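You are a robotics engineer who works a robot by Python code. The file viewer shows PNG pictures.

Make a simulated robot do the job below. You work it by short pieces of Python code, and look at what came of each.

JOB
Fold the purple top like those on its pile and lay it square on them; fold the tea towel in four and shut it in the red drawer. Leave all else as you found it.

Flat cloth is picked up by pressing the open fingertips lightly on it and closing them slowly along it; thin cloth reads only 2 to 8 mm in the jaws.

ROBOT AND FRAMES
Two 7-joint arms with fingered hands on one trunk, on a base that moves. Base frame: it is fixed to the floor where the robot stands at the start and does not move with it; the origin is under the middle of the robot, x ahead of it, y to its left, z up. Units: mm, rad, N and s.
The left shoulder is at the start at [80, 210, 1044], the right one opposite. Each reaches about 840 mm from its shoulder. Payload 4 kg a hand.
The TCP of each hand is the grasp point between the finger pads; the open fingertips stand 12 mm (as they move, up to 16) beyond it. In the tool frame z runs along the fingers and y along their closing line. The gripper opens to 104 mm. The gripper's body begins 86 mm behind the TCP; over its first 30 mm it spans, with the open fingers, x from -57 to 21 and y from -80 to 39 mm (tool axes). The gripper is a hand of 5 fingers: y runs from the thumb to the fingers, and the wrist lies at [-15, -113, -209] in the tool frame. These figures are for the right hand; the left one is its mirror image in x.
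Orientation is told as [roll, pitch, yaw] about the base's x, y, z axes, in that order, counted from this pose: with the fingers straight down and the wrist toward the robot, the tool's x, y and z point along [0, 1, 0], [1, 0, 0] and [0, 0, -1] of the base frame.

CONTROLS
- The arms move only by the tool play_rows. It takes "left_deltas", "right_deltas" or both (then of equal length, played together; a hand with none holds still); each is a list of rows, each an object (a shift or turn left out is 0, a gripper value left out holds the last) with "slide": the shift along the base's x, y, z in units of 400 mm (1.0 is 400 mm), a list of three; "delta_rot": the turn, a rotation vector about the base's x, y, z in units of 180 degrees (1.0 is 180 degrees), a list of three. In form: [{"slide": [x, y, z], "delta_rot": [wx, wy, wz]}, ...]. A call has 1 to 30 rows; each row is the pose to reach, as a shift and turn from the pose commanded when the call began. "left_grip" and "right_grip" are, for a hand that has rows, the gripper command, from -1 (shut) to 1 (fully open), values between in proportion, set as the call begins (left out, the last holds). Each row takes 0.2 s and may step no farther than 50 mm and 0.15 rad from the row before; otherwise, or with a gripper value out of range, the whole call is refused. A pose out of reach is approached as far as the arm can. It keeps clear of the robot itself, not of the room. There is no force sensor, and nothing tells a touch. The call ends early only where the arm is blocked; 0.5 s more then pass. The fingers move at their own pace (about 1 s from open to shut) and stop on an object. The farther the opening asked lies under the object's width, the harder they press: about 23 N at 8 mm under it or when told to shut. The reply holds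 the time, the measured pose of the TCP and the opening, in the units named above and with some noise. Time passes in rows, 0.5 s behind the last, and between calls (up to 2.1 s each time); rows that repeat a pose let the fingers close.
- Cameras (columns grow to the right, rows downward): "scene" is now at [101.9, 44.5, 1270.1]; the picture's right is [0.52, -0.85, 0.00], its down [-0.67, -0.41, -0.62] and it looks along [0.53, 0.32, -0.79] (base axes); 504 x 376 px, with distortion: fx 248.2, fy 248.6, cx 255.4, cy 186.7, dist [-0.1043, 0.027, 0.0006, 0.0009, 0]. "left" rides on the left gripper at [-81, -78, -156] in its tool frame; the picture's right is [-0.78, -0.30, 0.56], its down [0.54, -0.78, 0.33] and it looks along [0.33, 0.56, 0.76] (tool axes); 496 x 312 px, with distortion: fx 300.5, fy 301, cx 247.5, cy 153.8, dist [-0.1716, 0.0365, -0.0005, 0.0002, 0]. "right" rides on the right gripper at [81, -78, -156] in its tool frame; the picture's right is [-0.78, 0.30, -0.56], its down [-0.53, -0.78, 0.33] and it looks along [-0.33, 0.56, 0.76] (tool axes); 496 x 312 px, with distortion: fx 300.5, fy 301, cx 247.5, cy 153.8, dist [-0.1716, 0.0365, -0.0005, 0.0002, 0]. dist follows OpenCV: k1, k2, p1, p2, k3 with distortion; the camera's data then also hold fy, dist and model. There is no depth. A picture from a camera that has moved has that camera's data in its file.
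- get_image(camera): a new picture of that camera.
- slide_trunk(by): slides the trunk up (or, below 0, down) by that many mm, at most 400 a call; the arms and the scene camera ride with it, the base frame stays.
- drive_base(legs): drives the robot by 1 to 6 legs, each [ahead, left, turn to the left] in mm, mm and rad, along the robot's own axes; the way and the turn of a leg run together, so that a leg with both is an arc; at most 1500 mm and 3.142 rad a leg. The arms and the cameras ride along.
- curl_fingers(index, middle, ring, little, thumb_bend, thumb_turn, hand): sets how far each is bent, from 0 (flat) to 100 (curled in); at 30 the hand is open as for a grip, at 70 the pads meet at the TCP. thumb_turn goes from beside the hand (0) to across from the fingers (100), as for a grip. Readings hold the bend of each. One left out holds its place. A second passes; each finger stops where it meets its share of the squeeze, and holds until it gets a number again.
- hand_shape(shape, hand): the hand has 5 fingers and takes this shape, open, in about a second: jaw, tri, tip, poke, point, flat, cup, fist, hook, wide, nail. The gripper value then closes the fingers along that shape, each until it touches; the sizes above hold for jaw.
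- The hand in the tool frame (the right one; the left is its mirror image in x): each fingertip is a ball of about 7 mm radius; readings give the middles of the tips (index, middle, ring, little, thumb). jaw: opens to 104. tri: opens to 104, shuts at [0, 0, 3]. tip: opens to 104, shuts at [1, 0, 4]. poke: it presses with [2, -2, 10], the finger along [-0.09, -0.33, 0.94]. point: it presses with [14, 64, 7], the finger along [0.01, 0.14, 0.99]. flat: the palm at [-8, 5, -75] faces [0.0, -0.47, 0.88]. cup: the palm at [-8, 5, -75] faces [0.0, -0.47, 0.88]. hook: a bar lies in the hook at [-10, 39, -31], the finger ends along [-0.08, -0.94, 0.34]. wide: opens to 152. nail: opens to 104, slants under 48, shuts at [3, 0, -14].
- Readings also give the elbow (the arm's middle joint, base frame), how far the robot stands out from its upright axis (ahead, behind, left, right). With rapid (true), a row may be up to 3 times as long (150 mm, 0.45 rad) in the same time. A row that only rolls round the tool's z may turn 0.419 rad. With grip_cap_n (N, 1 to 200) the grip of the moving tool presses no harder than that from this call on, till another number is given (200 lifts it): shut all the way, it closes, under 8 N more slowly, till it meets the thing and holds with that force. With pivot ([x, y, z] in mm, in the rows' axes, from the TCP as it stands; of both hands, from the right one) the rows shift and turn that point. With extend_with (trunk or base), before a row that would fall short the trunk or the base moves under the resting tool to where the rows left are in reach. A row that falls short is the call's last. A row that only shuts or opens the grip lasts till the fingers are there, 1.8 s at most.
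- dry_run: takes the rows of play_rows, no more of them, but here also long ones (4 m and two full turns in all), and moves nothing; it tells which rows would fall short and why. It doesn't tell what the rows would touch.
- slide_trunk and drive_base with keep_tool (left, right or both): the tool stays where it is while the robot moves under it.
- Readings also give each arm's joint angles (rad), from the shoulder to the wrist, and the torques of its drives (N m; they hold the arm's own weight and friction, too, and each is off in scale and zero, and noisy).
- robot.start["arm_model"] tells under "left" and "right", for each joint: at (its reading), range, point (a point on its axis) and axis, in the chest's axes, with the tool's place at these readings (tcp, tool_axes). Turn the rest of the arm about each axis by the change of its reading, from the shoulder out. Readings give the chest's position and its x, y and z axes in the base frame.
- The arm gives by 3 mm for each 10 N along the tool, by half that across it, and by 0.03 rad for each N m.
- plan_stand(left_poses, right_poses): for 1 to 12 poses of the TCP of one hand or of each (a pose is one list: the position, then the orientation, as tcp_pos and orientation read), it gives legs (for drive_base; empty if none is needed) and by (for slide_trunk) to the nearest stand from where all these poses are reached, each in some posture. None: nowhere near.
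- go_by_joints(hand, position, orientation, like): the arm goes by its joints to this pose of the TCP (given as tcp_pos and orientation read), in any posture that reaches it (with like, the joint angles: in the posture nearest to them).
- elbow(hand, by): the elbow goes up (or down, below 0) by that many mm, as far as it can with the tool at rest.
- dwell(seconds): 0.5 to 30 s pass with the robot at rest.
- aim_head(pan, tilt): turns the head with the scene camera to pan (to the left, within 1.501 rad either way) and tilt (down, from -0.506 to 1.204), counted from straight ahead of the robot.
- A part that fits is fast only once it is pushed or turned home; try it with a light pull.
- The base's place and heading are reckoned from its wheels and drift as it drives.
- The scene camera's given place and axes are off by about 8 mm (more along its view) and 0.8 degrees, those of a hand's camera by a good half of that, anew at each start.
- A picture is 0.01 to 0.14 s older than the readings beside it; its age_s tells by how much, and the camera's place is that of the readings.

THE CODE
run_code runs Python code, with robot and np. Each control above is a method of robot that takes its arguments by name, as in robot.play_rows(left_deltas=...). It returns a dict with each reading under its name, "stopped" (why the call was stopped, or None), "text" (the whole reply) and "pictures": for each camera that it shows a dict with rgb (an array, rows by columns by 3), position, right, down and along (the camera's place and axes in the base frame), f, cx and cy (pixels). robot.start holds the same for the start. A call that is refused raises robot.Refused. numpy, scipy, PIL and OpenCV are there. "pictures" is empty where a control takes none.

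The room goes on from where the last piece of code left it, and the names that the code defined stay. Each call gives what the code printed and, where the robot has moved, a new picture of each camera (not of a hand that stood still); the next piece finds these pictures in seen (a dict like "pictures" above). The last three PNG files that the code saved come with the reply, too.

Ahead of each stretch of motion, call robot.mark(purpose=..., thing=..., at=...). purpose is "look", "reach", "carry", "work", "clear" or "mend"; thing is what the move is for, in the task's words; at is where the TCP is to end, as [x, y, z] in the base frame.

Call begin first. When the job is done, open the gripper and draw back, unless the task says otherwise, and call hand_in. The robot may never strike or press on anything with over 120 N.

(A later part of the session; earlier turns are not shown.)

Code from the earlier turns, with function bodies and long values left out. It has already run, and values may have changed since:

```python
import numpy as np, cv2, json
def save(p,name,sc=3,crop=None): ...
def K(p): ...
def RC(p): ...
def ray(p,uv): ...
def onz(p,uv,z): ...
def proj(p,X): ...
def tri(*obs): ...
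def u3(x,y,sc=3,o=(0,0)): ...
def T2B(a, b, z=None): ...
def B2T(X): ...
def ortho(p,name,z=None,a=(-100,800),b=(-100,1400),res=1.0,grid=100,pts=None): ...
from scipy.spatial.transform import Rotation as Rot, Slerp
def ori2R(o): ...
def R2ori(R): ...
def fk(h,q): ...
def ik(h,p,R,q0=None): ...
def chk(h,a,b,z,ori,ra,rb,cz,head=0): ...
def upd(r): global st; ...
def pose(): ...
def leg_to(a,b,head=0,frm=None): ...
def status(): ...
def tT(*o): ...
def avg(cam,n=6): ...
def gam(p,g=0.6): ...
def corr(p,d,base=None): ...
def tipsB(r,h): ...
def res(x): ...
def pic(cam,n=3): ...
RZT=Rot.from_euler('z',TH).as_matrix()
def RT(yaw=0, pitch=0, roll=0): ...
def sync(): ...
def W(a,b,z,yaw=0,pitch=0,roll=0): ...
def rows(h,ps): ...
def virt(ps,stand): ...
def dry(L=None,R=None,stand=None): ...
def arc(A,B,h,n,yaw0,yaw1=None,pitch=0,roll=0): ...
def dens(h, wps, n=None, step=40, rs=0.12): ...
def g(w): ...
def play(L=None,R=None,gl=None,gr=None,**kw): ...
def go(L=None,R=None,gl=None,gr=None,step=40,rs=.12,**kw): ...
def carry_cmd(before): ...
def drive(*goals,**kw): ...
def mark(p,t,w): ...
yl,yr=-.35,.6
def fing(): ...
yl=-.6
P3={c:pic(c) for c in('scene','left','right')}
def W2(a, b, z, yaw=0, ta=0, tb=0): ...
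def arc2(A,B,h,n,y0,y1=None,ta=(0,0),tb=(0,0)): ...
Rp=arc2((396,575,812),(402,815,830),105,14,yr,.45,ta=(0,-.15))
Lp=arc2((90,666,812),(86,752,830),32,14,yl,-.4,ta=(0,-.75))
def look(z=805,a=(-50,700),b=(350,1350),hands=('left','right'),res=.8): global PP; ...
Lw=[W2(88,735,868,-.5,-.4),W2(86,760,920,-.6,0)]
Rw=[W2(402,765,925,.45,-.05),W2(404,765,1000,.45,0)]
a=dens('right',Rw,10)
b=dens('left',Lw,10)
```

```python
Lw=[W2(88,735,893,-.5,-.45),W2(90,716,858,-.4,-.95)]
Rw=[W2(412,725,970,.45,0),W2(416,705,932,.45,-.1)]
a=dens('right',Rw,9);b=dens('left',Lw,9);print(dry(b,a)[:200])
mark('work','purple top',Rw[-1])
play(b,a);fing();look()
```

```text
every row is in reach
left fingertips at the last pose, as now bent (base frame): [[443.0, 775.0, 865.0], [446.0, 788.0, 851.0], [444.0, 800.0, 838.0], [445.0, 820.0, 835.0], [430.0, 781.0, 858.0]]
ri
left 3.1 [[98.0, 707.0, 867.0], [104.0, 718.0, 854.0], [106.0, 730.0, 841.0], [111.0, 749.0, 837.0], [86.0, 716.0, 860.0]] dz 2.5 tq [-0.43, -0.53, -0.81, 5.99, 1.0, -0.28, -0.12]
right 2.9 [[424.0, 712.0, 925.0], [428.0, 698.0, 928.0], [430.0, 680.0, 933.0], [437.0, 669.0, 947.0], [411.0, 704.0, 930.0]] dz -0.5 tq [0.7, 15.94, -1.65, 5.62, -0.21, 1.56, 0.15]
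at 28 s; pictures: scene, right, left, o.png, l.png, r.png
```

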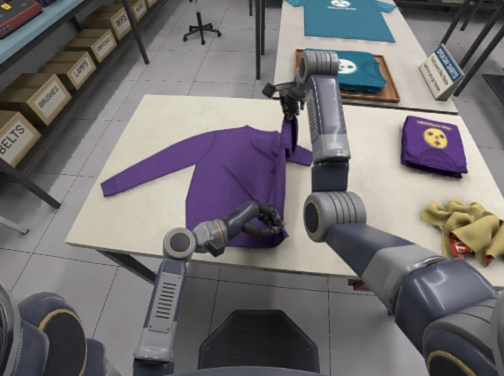

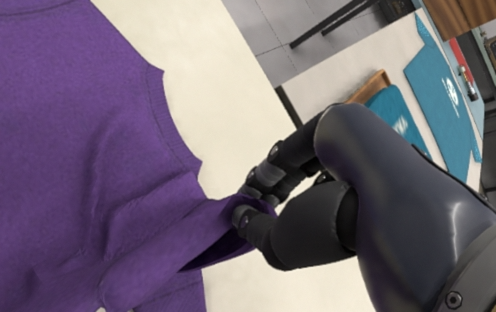

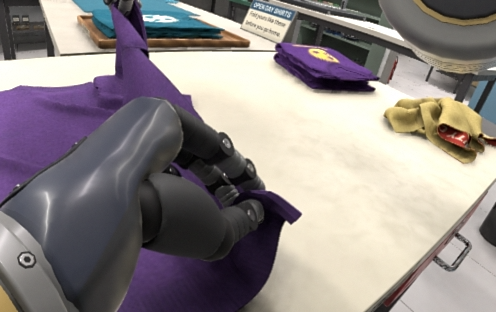

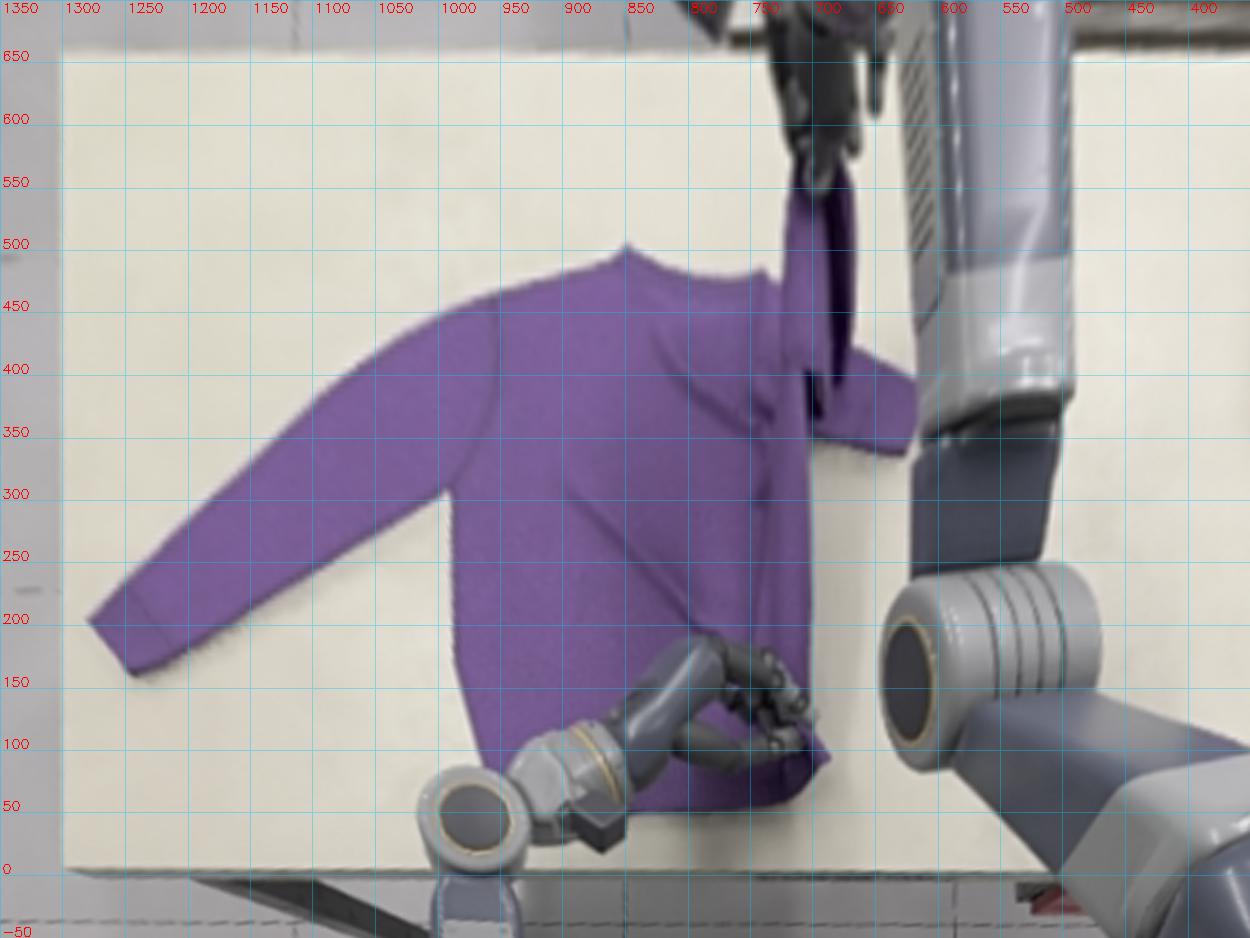

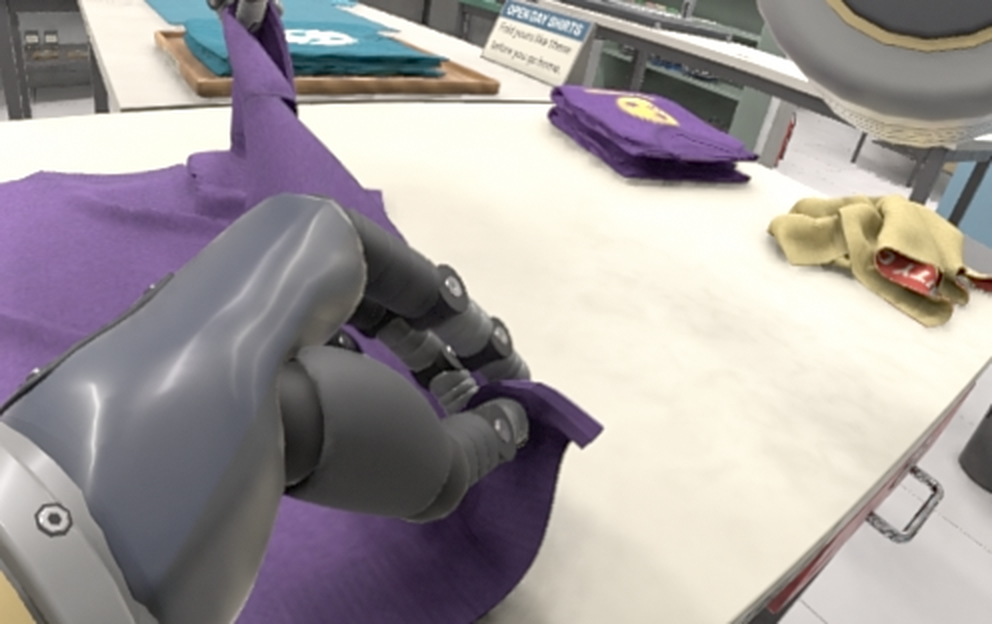

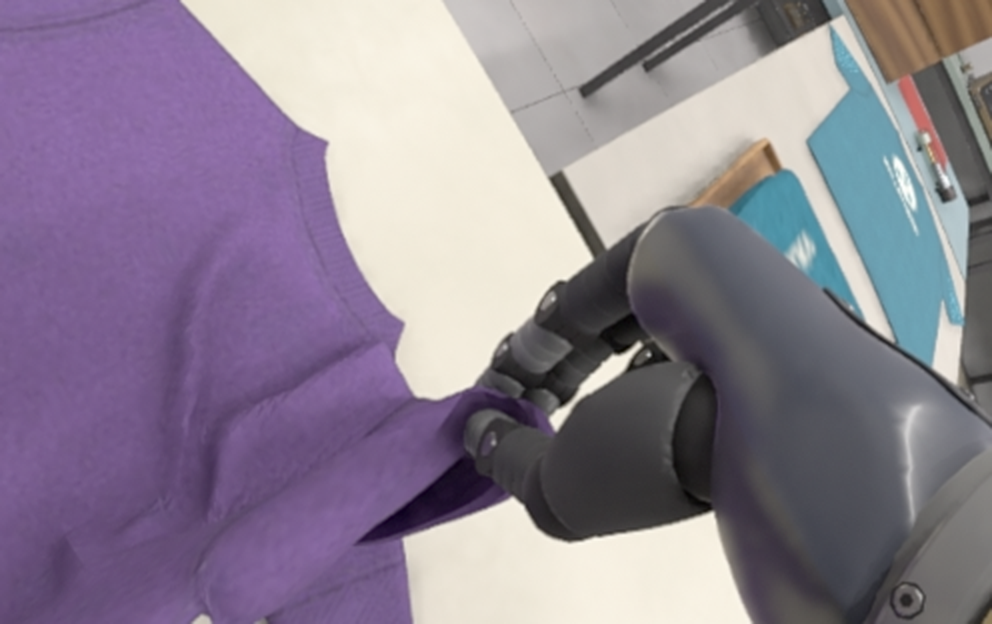

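```python
Lw=[W2(94,730,856,-.4,-.95),W2(96,745,848,-.4,-.95),W2(97,754,839,-.4,-.95)]
Rw=[W2(418,762,912,.45,-.15),W2(418,803,873,.45,-.2),W2(416,820,828,.45,-.2)]
a=dens('right',Rw,10);b=dens('left',Lw,10);print(dry(b,a)[:200])
mark('work','purple top',Rw[-1])
play(b,a);fing();look()
```

```text
every row is in reach
left fingertips at the last pose, as now bent (base frame): [[439.0, 814.0, 846.0], [443.0, 826.0, 833.0], [440.0, 839.0, 820.0], [441.0, 858.0, 816.0], [425.0, 820.0, 839.0]]
ri
left 3.1 [[104.0, 746.0, 846.0], [110.0, 757.0, 832.0], [111.0, 770.0, 819.0], [117.0, 788.0, 816.0], [92.0, 755.0, 839.0]] dz 0.2 tq [-0.32, 1.29, -0.52, 6.24, 1.14, -0.37, -0.11]
right 2.9 [[424.0, 829.0, 822.0], [428.0, 815.0, 826.0], [430.0, 799.0, 832.0], [438.0, 788.0, 848.0], [412.0, 822.0, 828.0]] dz 0.8 tq [0.24, 16.13, -1.42, 6.47, -0.34, 1.08, 0.18]
at 31 s; pictures: scene, right, left, o.png, l.png, r.png
```

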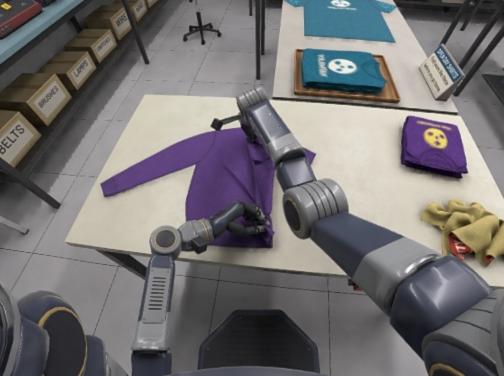

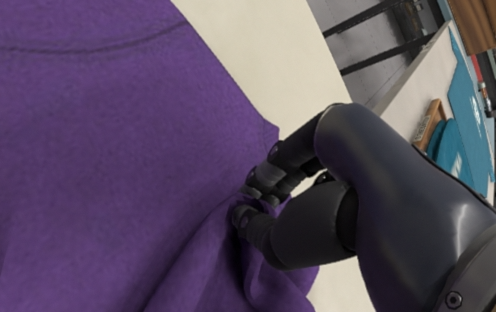

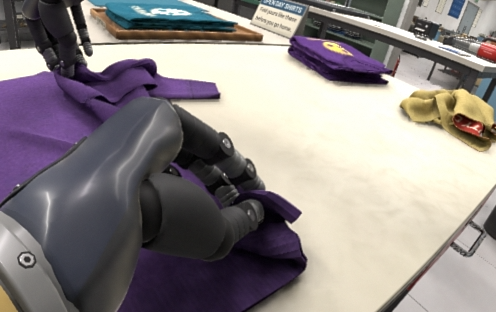

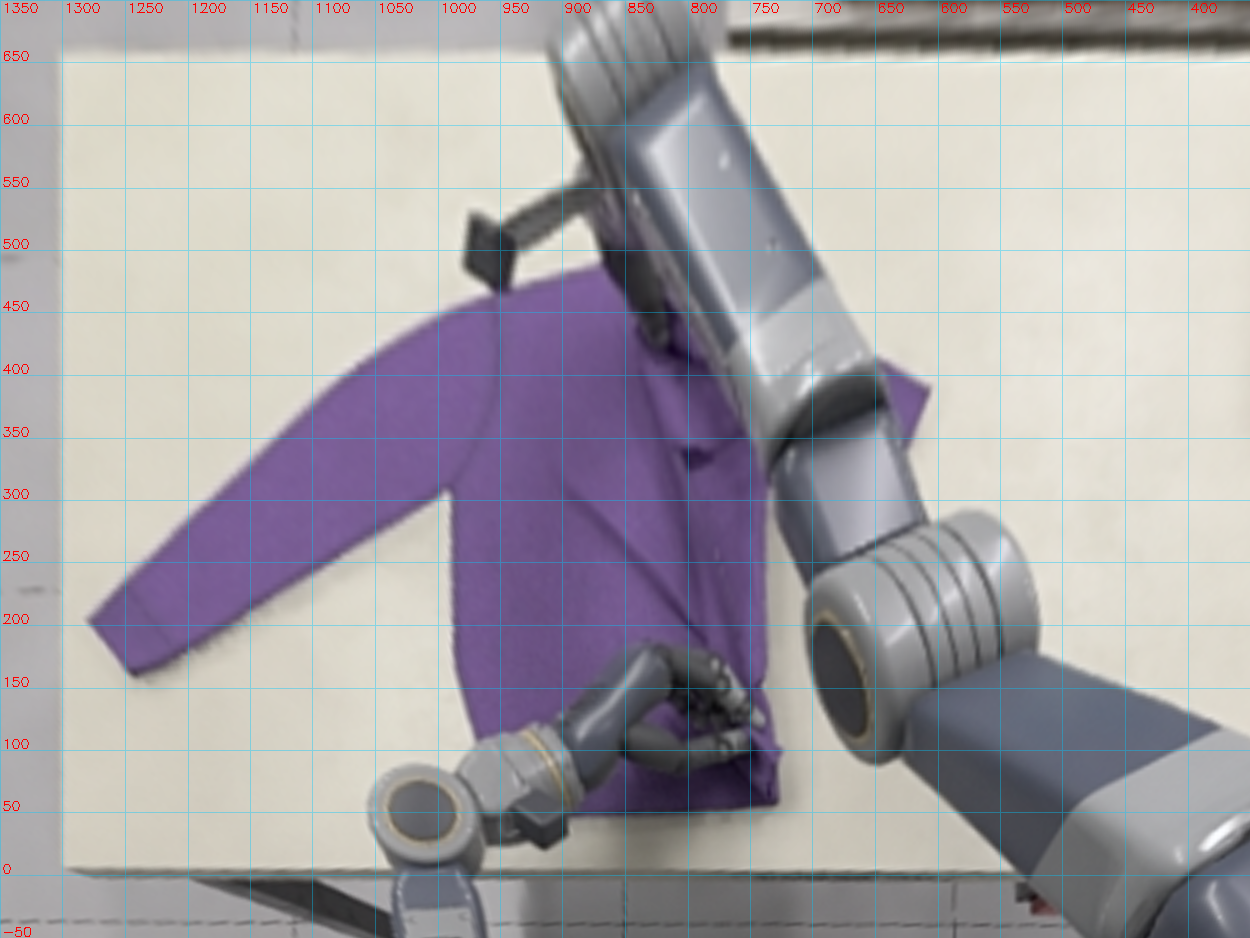

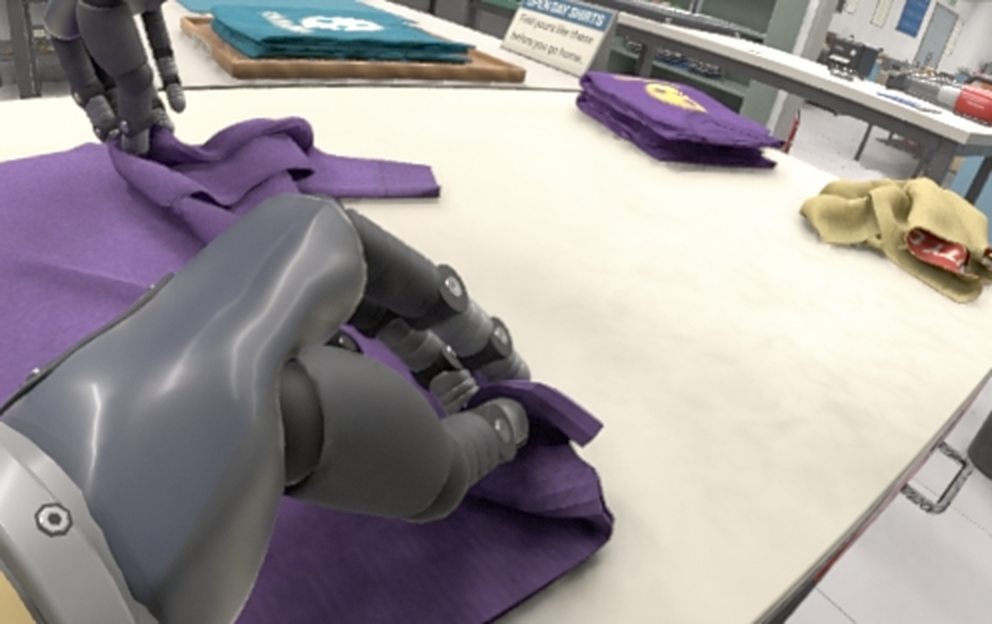

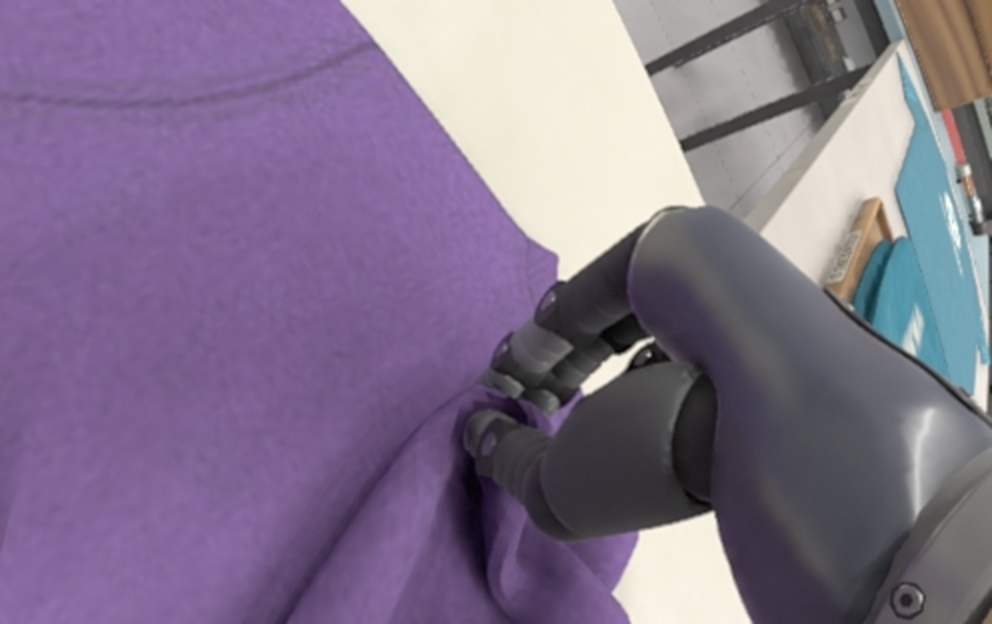

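```python
Lw=[W2(92,735,855,-.4,-.85),W2(88,700,850,-.45,-.55),W2(82,670,830,-.55,-.2),W2(78,655,816,-.6,0)]
Rw=[W2(416,775,905,.45,-.15),W2(414,700,925,.5,-.05),W2(412,630,885,.55,0),W2(410,590,835,.6,0)]
a=dens('right',Rw,14);b=dens('left',Lw,14);print(dry(b,a)[:200])
mark('mend','purple top',Rw[-1])
play(b,a)
play(gl=34)
go(L=[W2(84,660,845,-.8),W2(110,690,862,-1.45)],gl=34)
fing();look()
```

```text
every row is in reach
left fingertips at the last pose, as now bent (base frame): [[447.0, 711.0, 812.0], [453.0, 729.0, 813.0], [452.0, 747.0, 816.0], [457.0, 761.0, 829.0], [435.0, 721.0, 816.0]]
ri
left 34.2 [[106.0, 664.0, 859.0], [122.0, 667.0, 859.0], [139.0, 668.0, 862.0], [155.0, 669.0, 875.0], [106.0, 714.0, 860.0]] dz 0.9 tq [-0.08, 8.47, 2.91, 4.77, 0.56, 0.8, -0.16]
right 2.9 [[415.0, 601.0, 830.0], [421.0, 587.0, 831.0], [426.0, 570.0, 833.0], [435.0, 558.0, 847.0], [404.0, 591.0, 834.0]] dz -0.3 tq [-0.01, 13.43, -1.41, 5.6, 0.46, 0.69, 0.12]
at 38 s; pictures: scene, right, left, o.png, l.png, r.png
```

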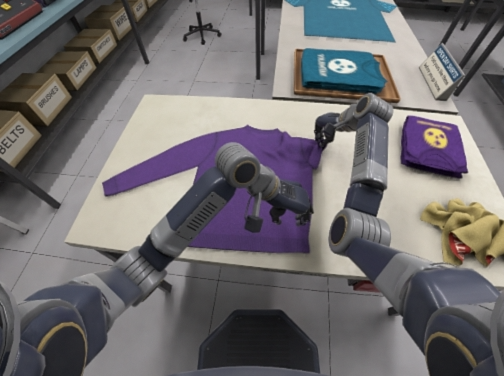

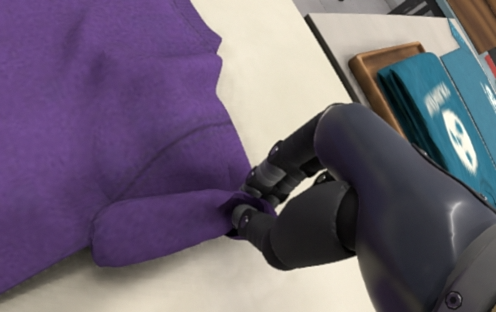

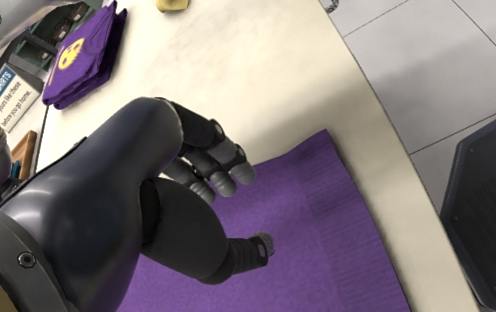

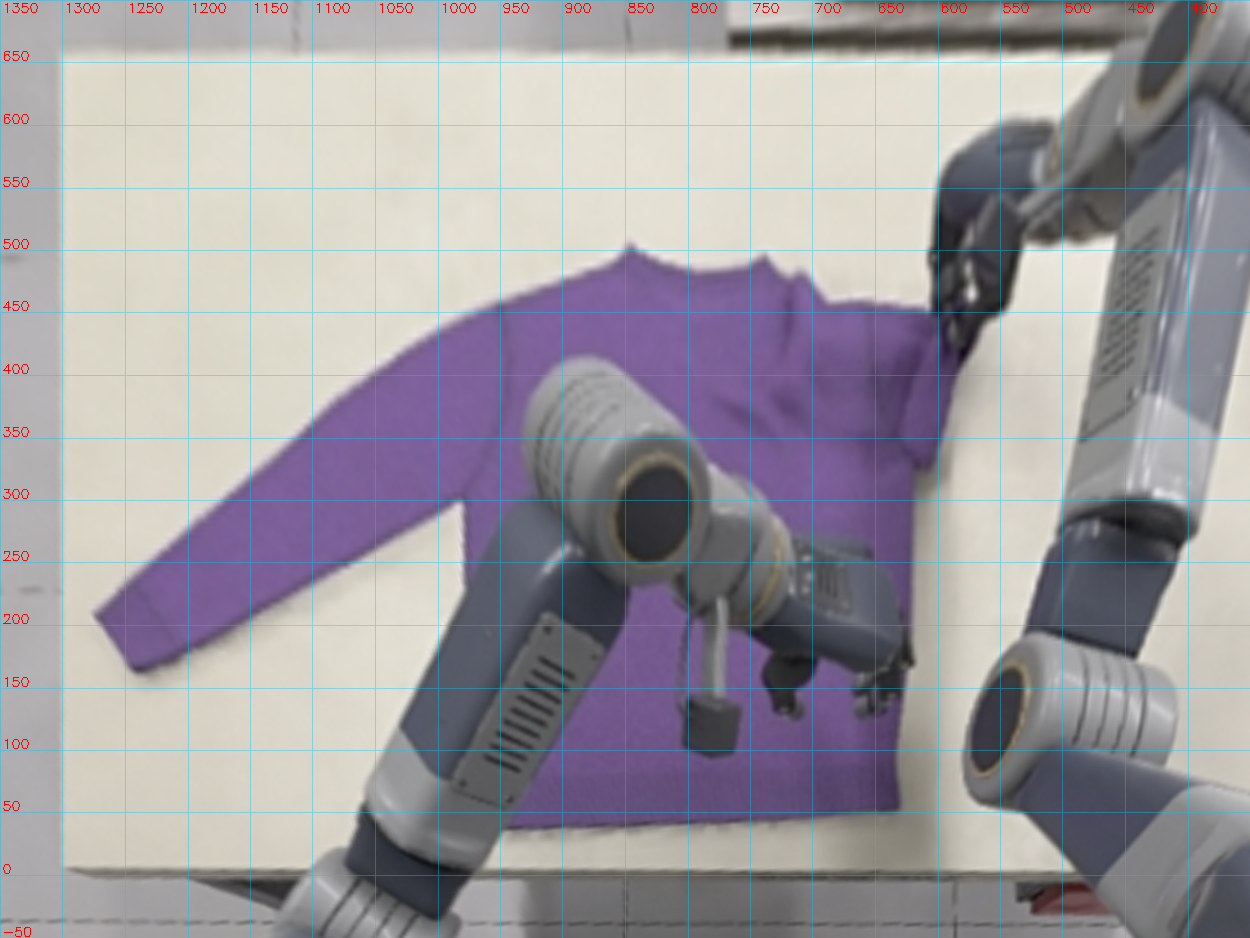

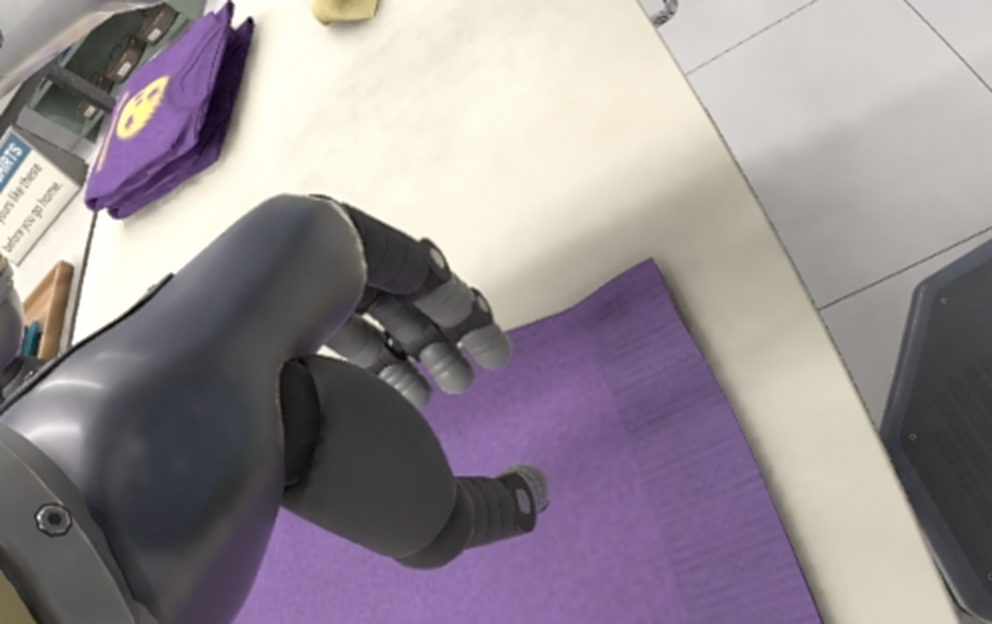

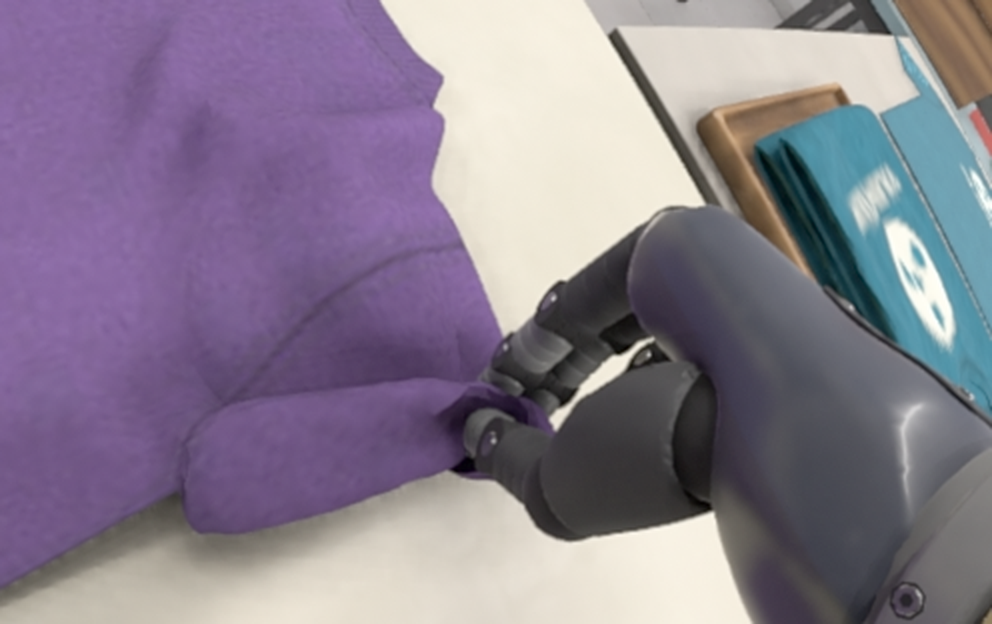

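```python
status()
PP={c:pic(c) for c in('scene','left','right')}
save(gam(PP['scene'],.6),'a.png',8,(220,100,380,260))
ortho(gam(PP['right'],.6),'o.png',z=803,a=(150,600),b=(450,950),grid=50,res=.5)
ortho(gam(PP['left'],.6),'o2.png',z=803,a=(0,400),b=(450,950),grid=50,res=.5);
```

```text
t 37.9 robot [-275.597  730.928    0.103] chest z 1193.3 out [717.0, 270.0, 305.0, 331.0]
left [109.2 689.  862.9] [ 0.     0.001 -1.444] w 34.2 elb [-79. 993. 932.] q [ 0.11  0.55 -0.85  1.66  0.84 -1.48 -0.62]
right [408.1 591.4 834.7] [0.001 0.    0.599] w 2.9 elb [ 31. 563. 975.] q [-0.03  0.83  0.35  0.95  0.19 -1.26 -0.78]
at 38 s; pictures: a.png, o.png, o2.png
```

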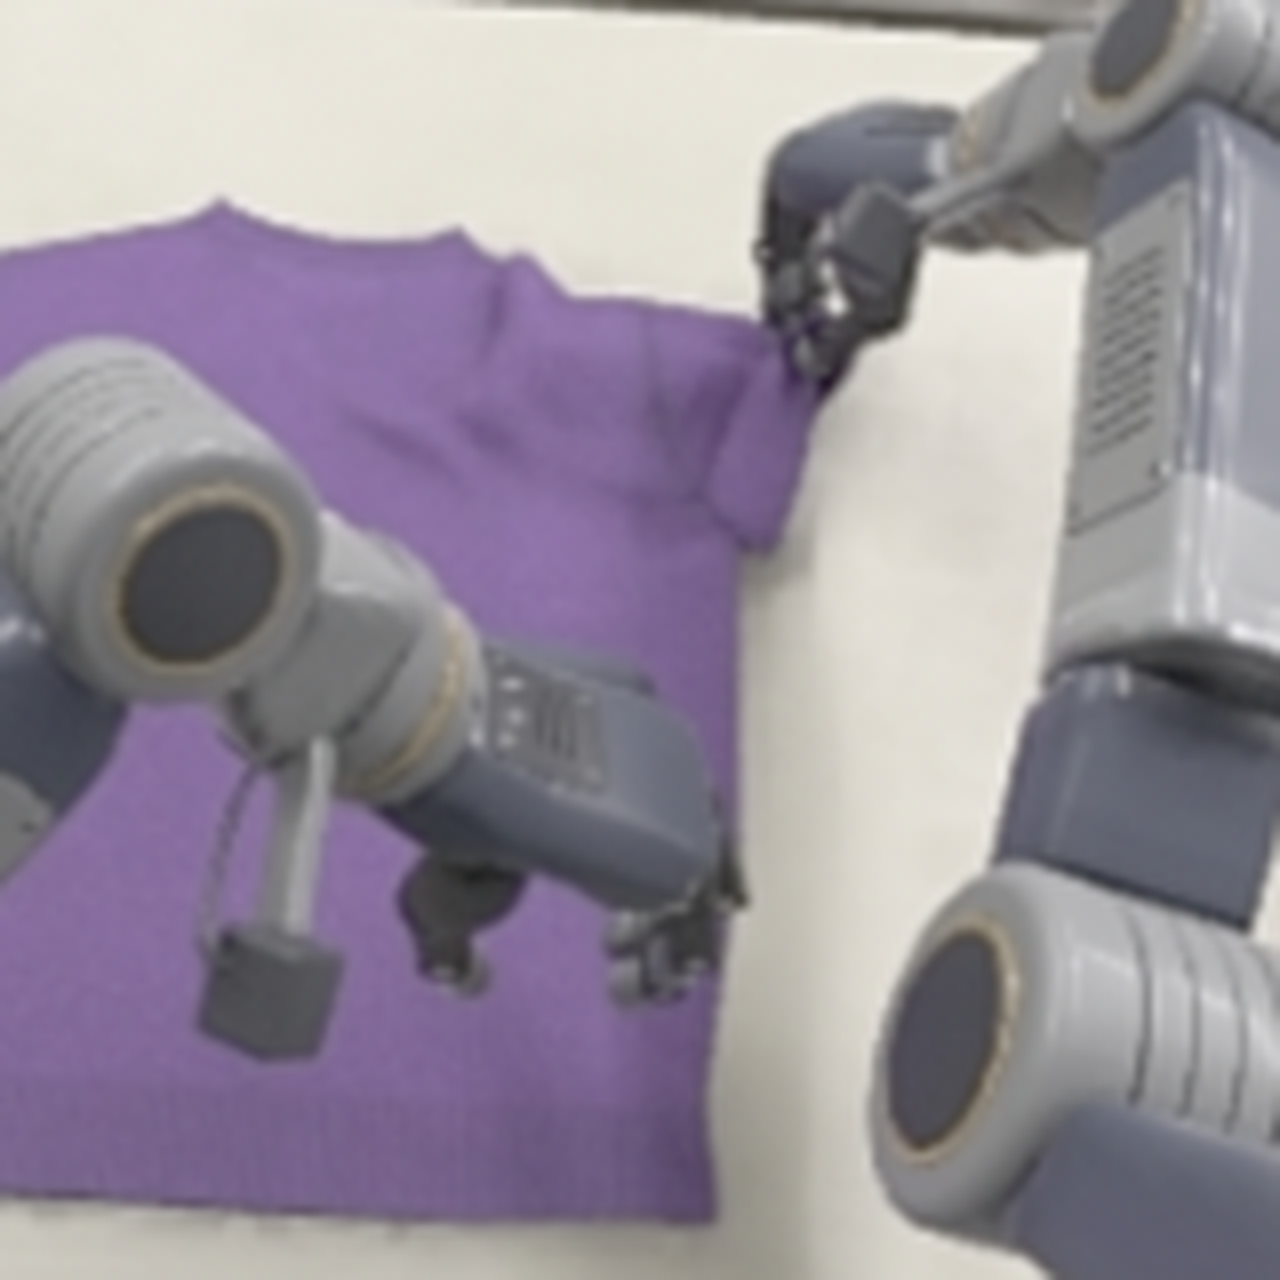

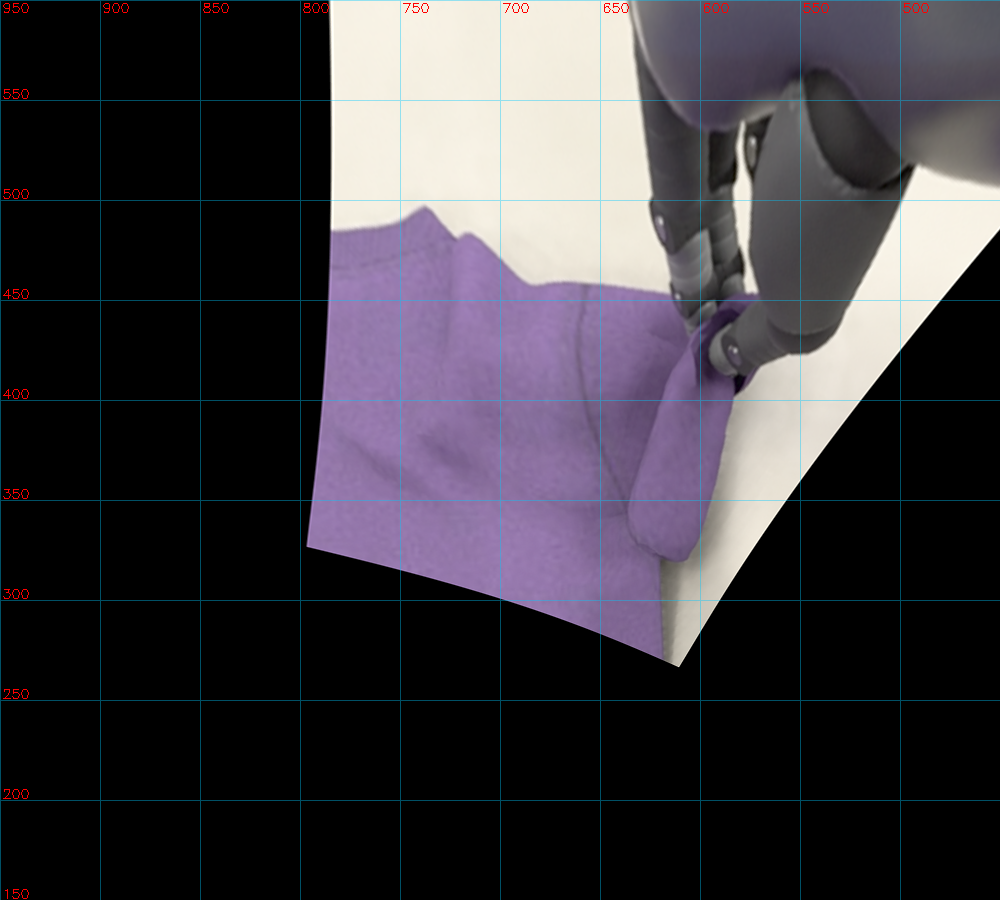

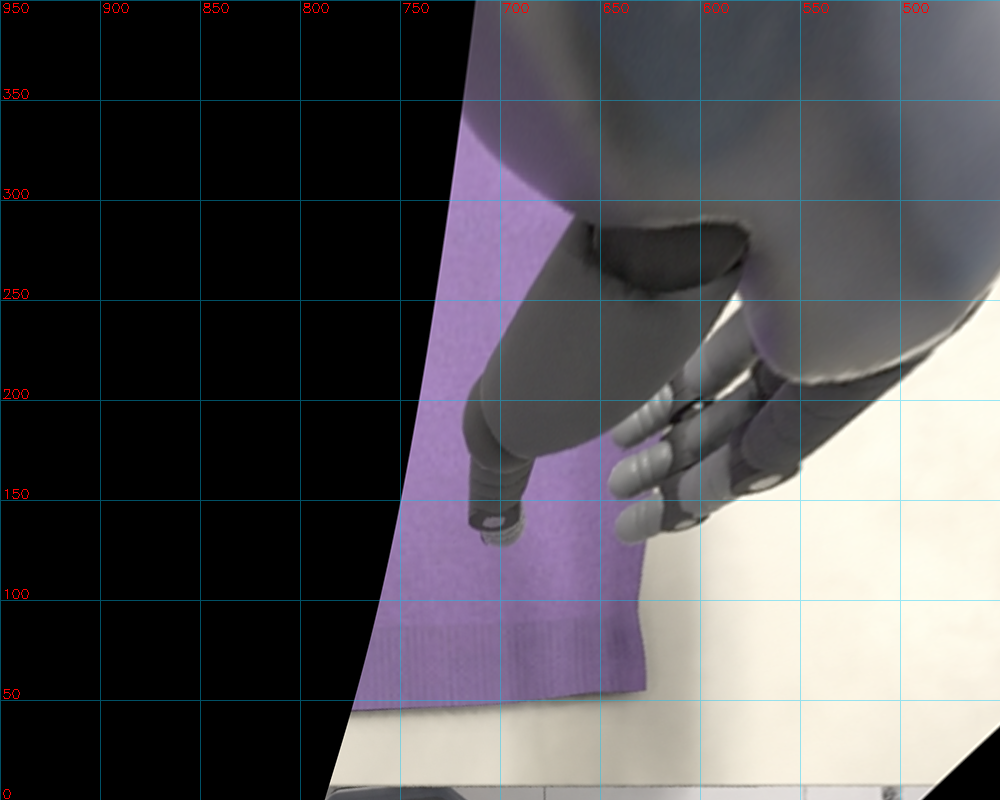

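```python
yl=-1.5
Lw=[W2(108,650,835,yl),W2(108,645,815,yl),W2(108,645,808,yl)]
b=dens('left',Lw,step=15);print(dry(b,None)[:100])
mark('reach','purple top',Lw[-1])
play(b,gl=29)
play([W2(108,649,808,yl)],gl=16)
play([W2(108,652,808,yl)]*2,gl=0)
fing();look(hands=('left',))
```

```text
every row is in reach
left fingertips at the last pose, as now bent (base frame): [[474.0, 696.0, 80
left 9.4 [[104.0, 640.0, 808.0], [122.0, 643.0, 808.0], [136.0, 646.0, 811.0], [152.0, 646.0, 823.0], [108.0, 656.0, 811.0]] dz 3.1 tq [0.55, 6.24, 1.77, 3.69, -0.19, -0.19, -0.2]
right 2.9 [[415.0, 600.0, 830.0], [421.0, 586.0, 832.0], [426.0, 569.0, 834.0], [436.0, 557.0, 847.0], [404.0, 590.0, 834.0]] dz 0.4 tq [-0.03, 13.4, -1.37, 5.42, 0.43, 0.64, 0.12]
at 41 s; pictures: scene, left, o.png, l.png
```

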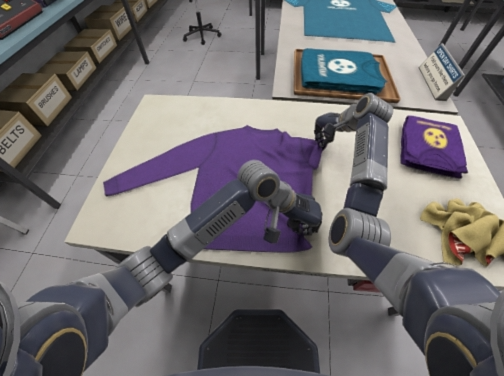

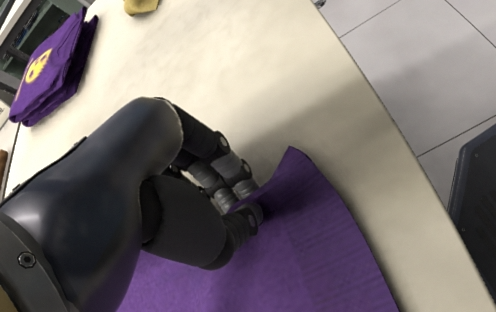

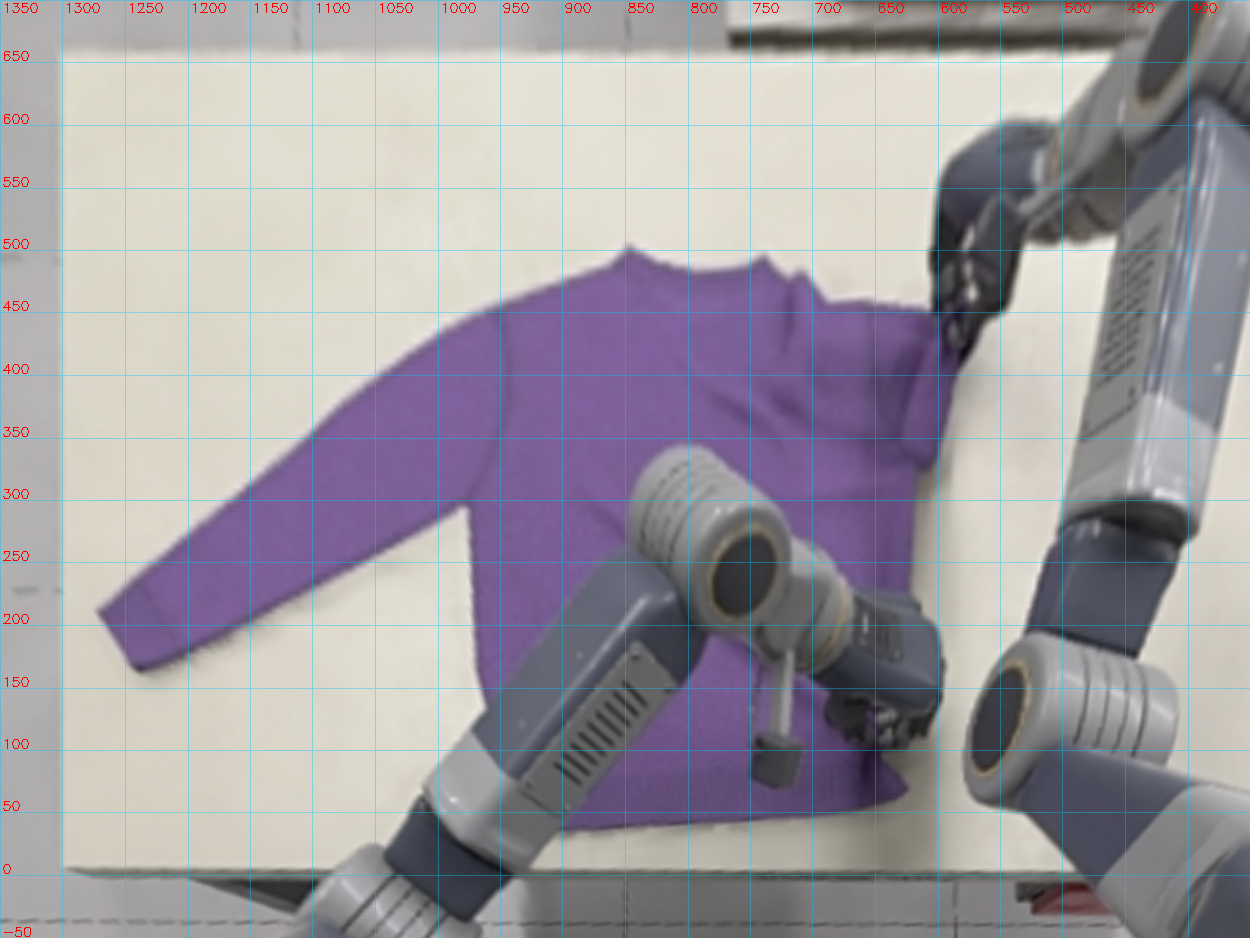

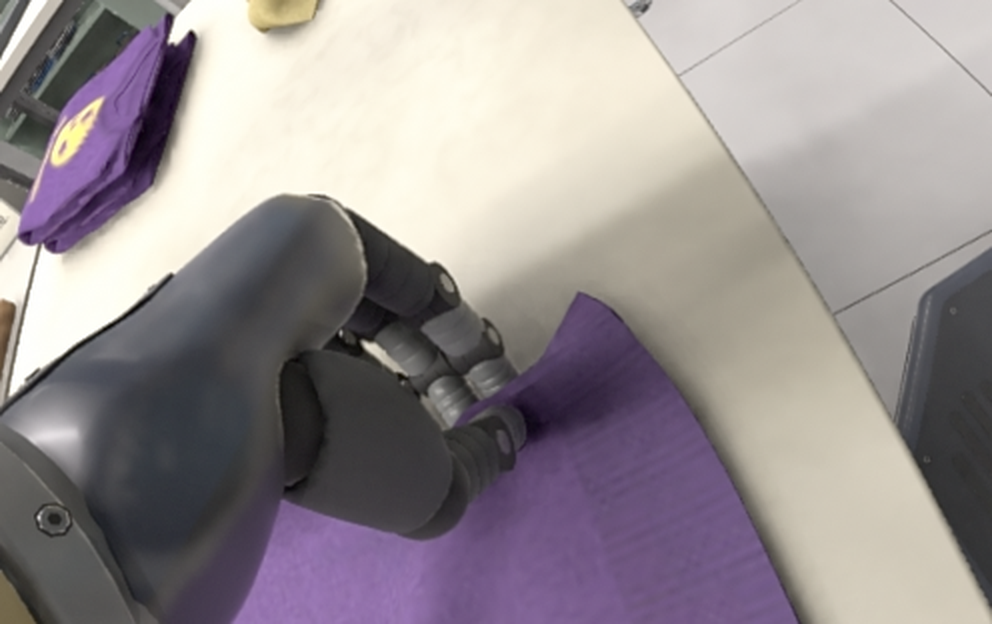

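```python
Lw=[W2(108,664,830,yl,-.1),W2(108,688,842,yl,-.35)]
Rw=[W2(414,632,882,.85,-.05,-.1),W2(416,690,905,1.1,-.2,-.25)]
Lw2=[W2(108,718,838,yl,-.6),W2(108,736,826,yl,-.75)]
Rw2=[W2(418,765,885,1.1,-.35,-.3),W2(418,802,832,1.1,-.4,-.3)]
a=dens('right',Rw,7);b=dens('left',Lw,7);print(dry(b+Lw2,a+Rw2)[:200])
mark('work','purple top',Rw2[-1])
play(b,a);fing();look()
```

```text
every row is in reach
left fingertips at the last pose, as now bent (base frame): [[443.0, 797.0, 832.0], [459.0, 805.0, 829.0], [472.0, 813.0, 829.0], [485.0, 825.0, 839.0], [442.0, 812.0, 823.0]]
ri
left 0.1 [[107.0, 677.0, 841.0], [120.0, 683.0, 840.0], [136.0, 688.0, 841.0], [151.0, 693.0, 854.0], [111.0, 691.0, 842.0]] dz 0.7 tq [-0.44, 6.24, 1.67, 5.65, 1.03, 0.49, -0.02]
right 3.0 [[418.0, 702.0, 899.0], [429.0, 692.0, 906.0], [440.0, 682.0, 913.0], [450.0, 679.0, 930.0], [411.0, 688.0, 904.0]] dz 1.1 tq [0.29, 14.7, -1.07, 5.06, 0.42, 0.91, 0.09]
at 44 s; pictures: scene, right, left, o.png, l.png, r.png
```

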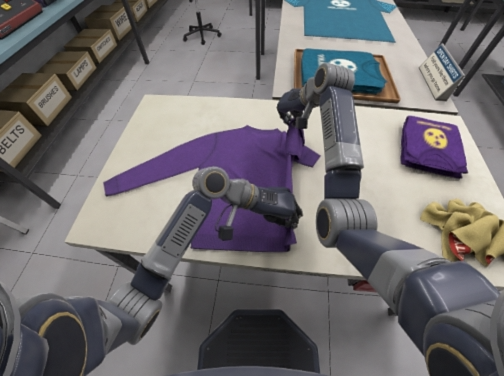

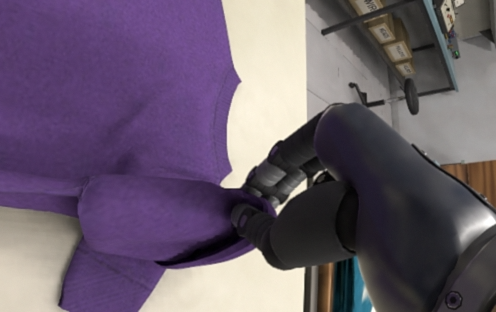

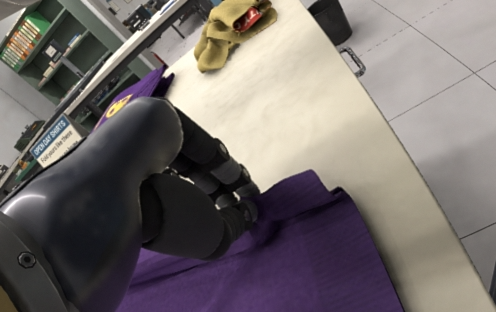

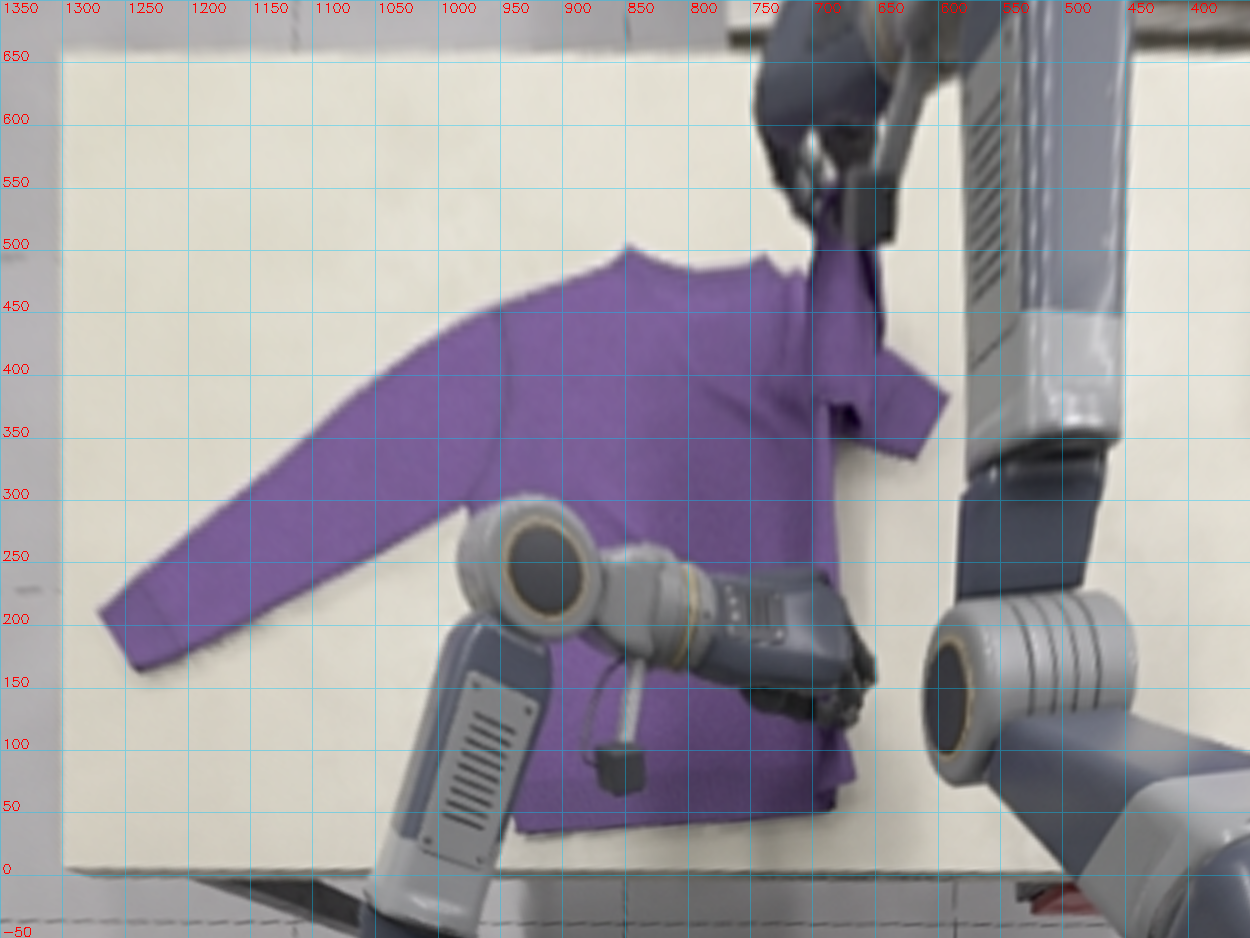

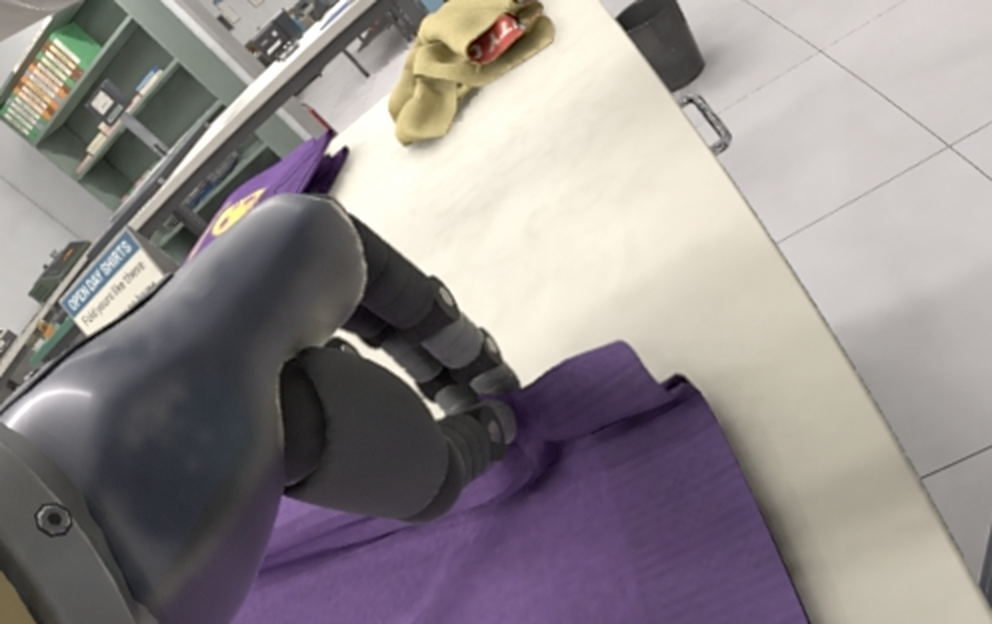

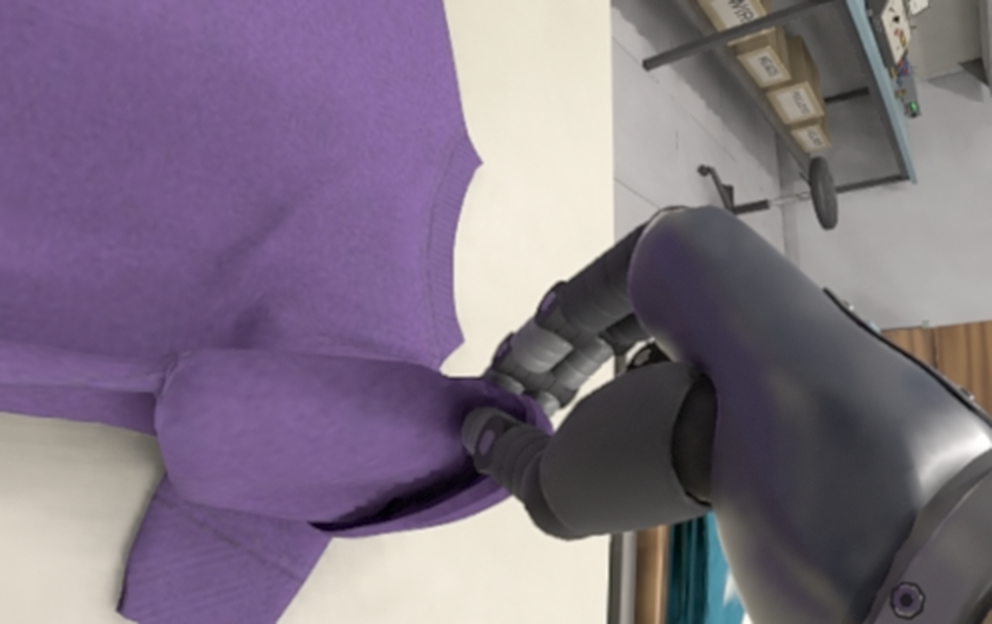

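```python
Lw2=[W2(108,718,840,yl,-.6),W2(108,742,827,yl,-.75)]
Rw2=[W2(418,765,885,1.1,-.35,-.3),W2(418,806,834,1.1,-.4,-.3)]
a=dens('right',Rw2,8);b=dens('left',Lw2,8)
play(b,a);fing();look()
```

```text
left 0.0 [[99.0, 732.0, 830.0], [120.0, 737.0, 826.0], [136.0, 742.0, 825.0], [151.0, 750.0, 835.0], [108.0, 743.0, 825.0]] dz 0.6 tq [-0.58, 5.58, 0.76, 6.28, 1.46, -0.21, -0.02]
right 3.0 [[420.0, 814.0, 826.0], [430.0, 806.0, 835.0], [441.0, 797.0, 844.0], [450.0, 797.0, 862.0], [412.0, 802.0, 833.0]] dz 0.2 tq [0.27, 15.87, -0.93, 5.9, -0.21, 1.02, 0.17]
at 48 s; pictures: scene, right, left, o.png, l.png, r.png
```

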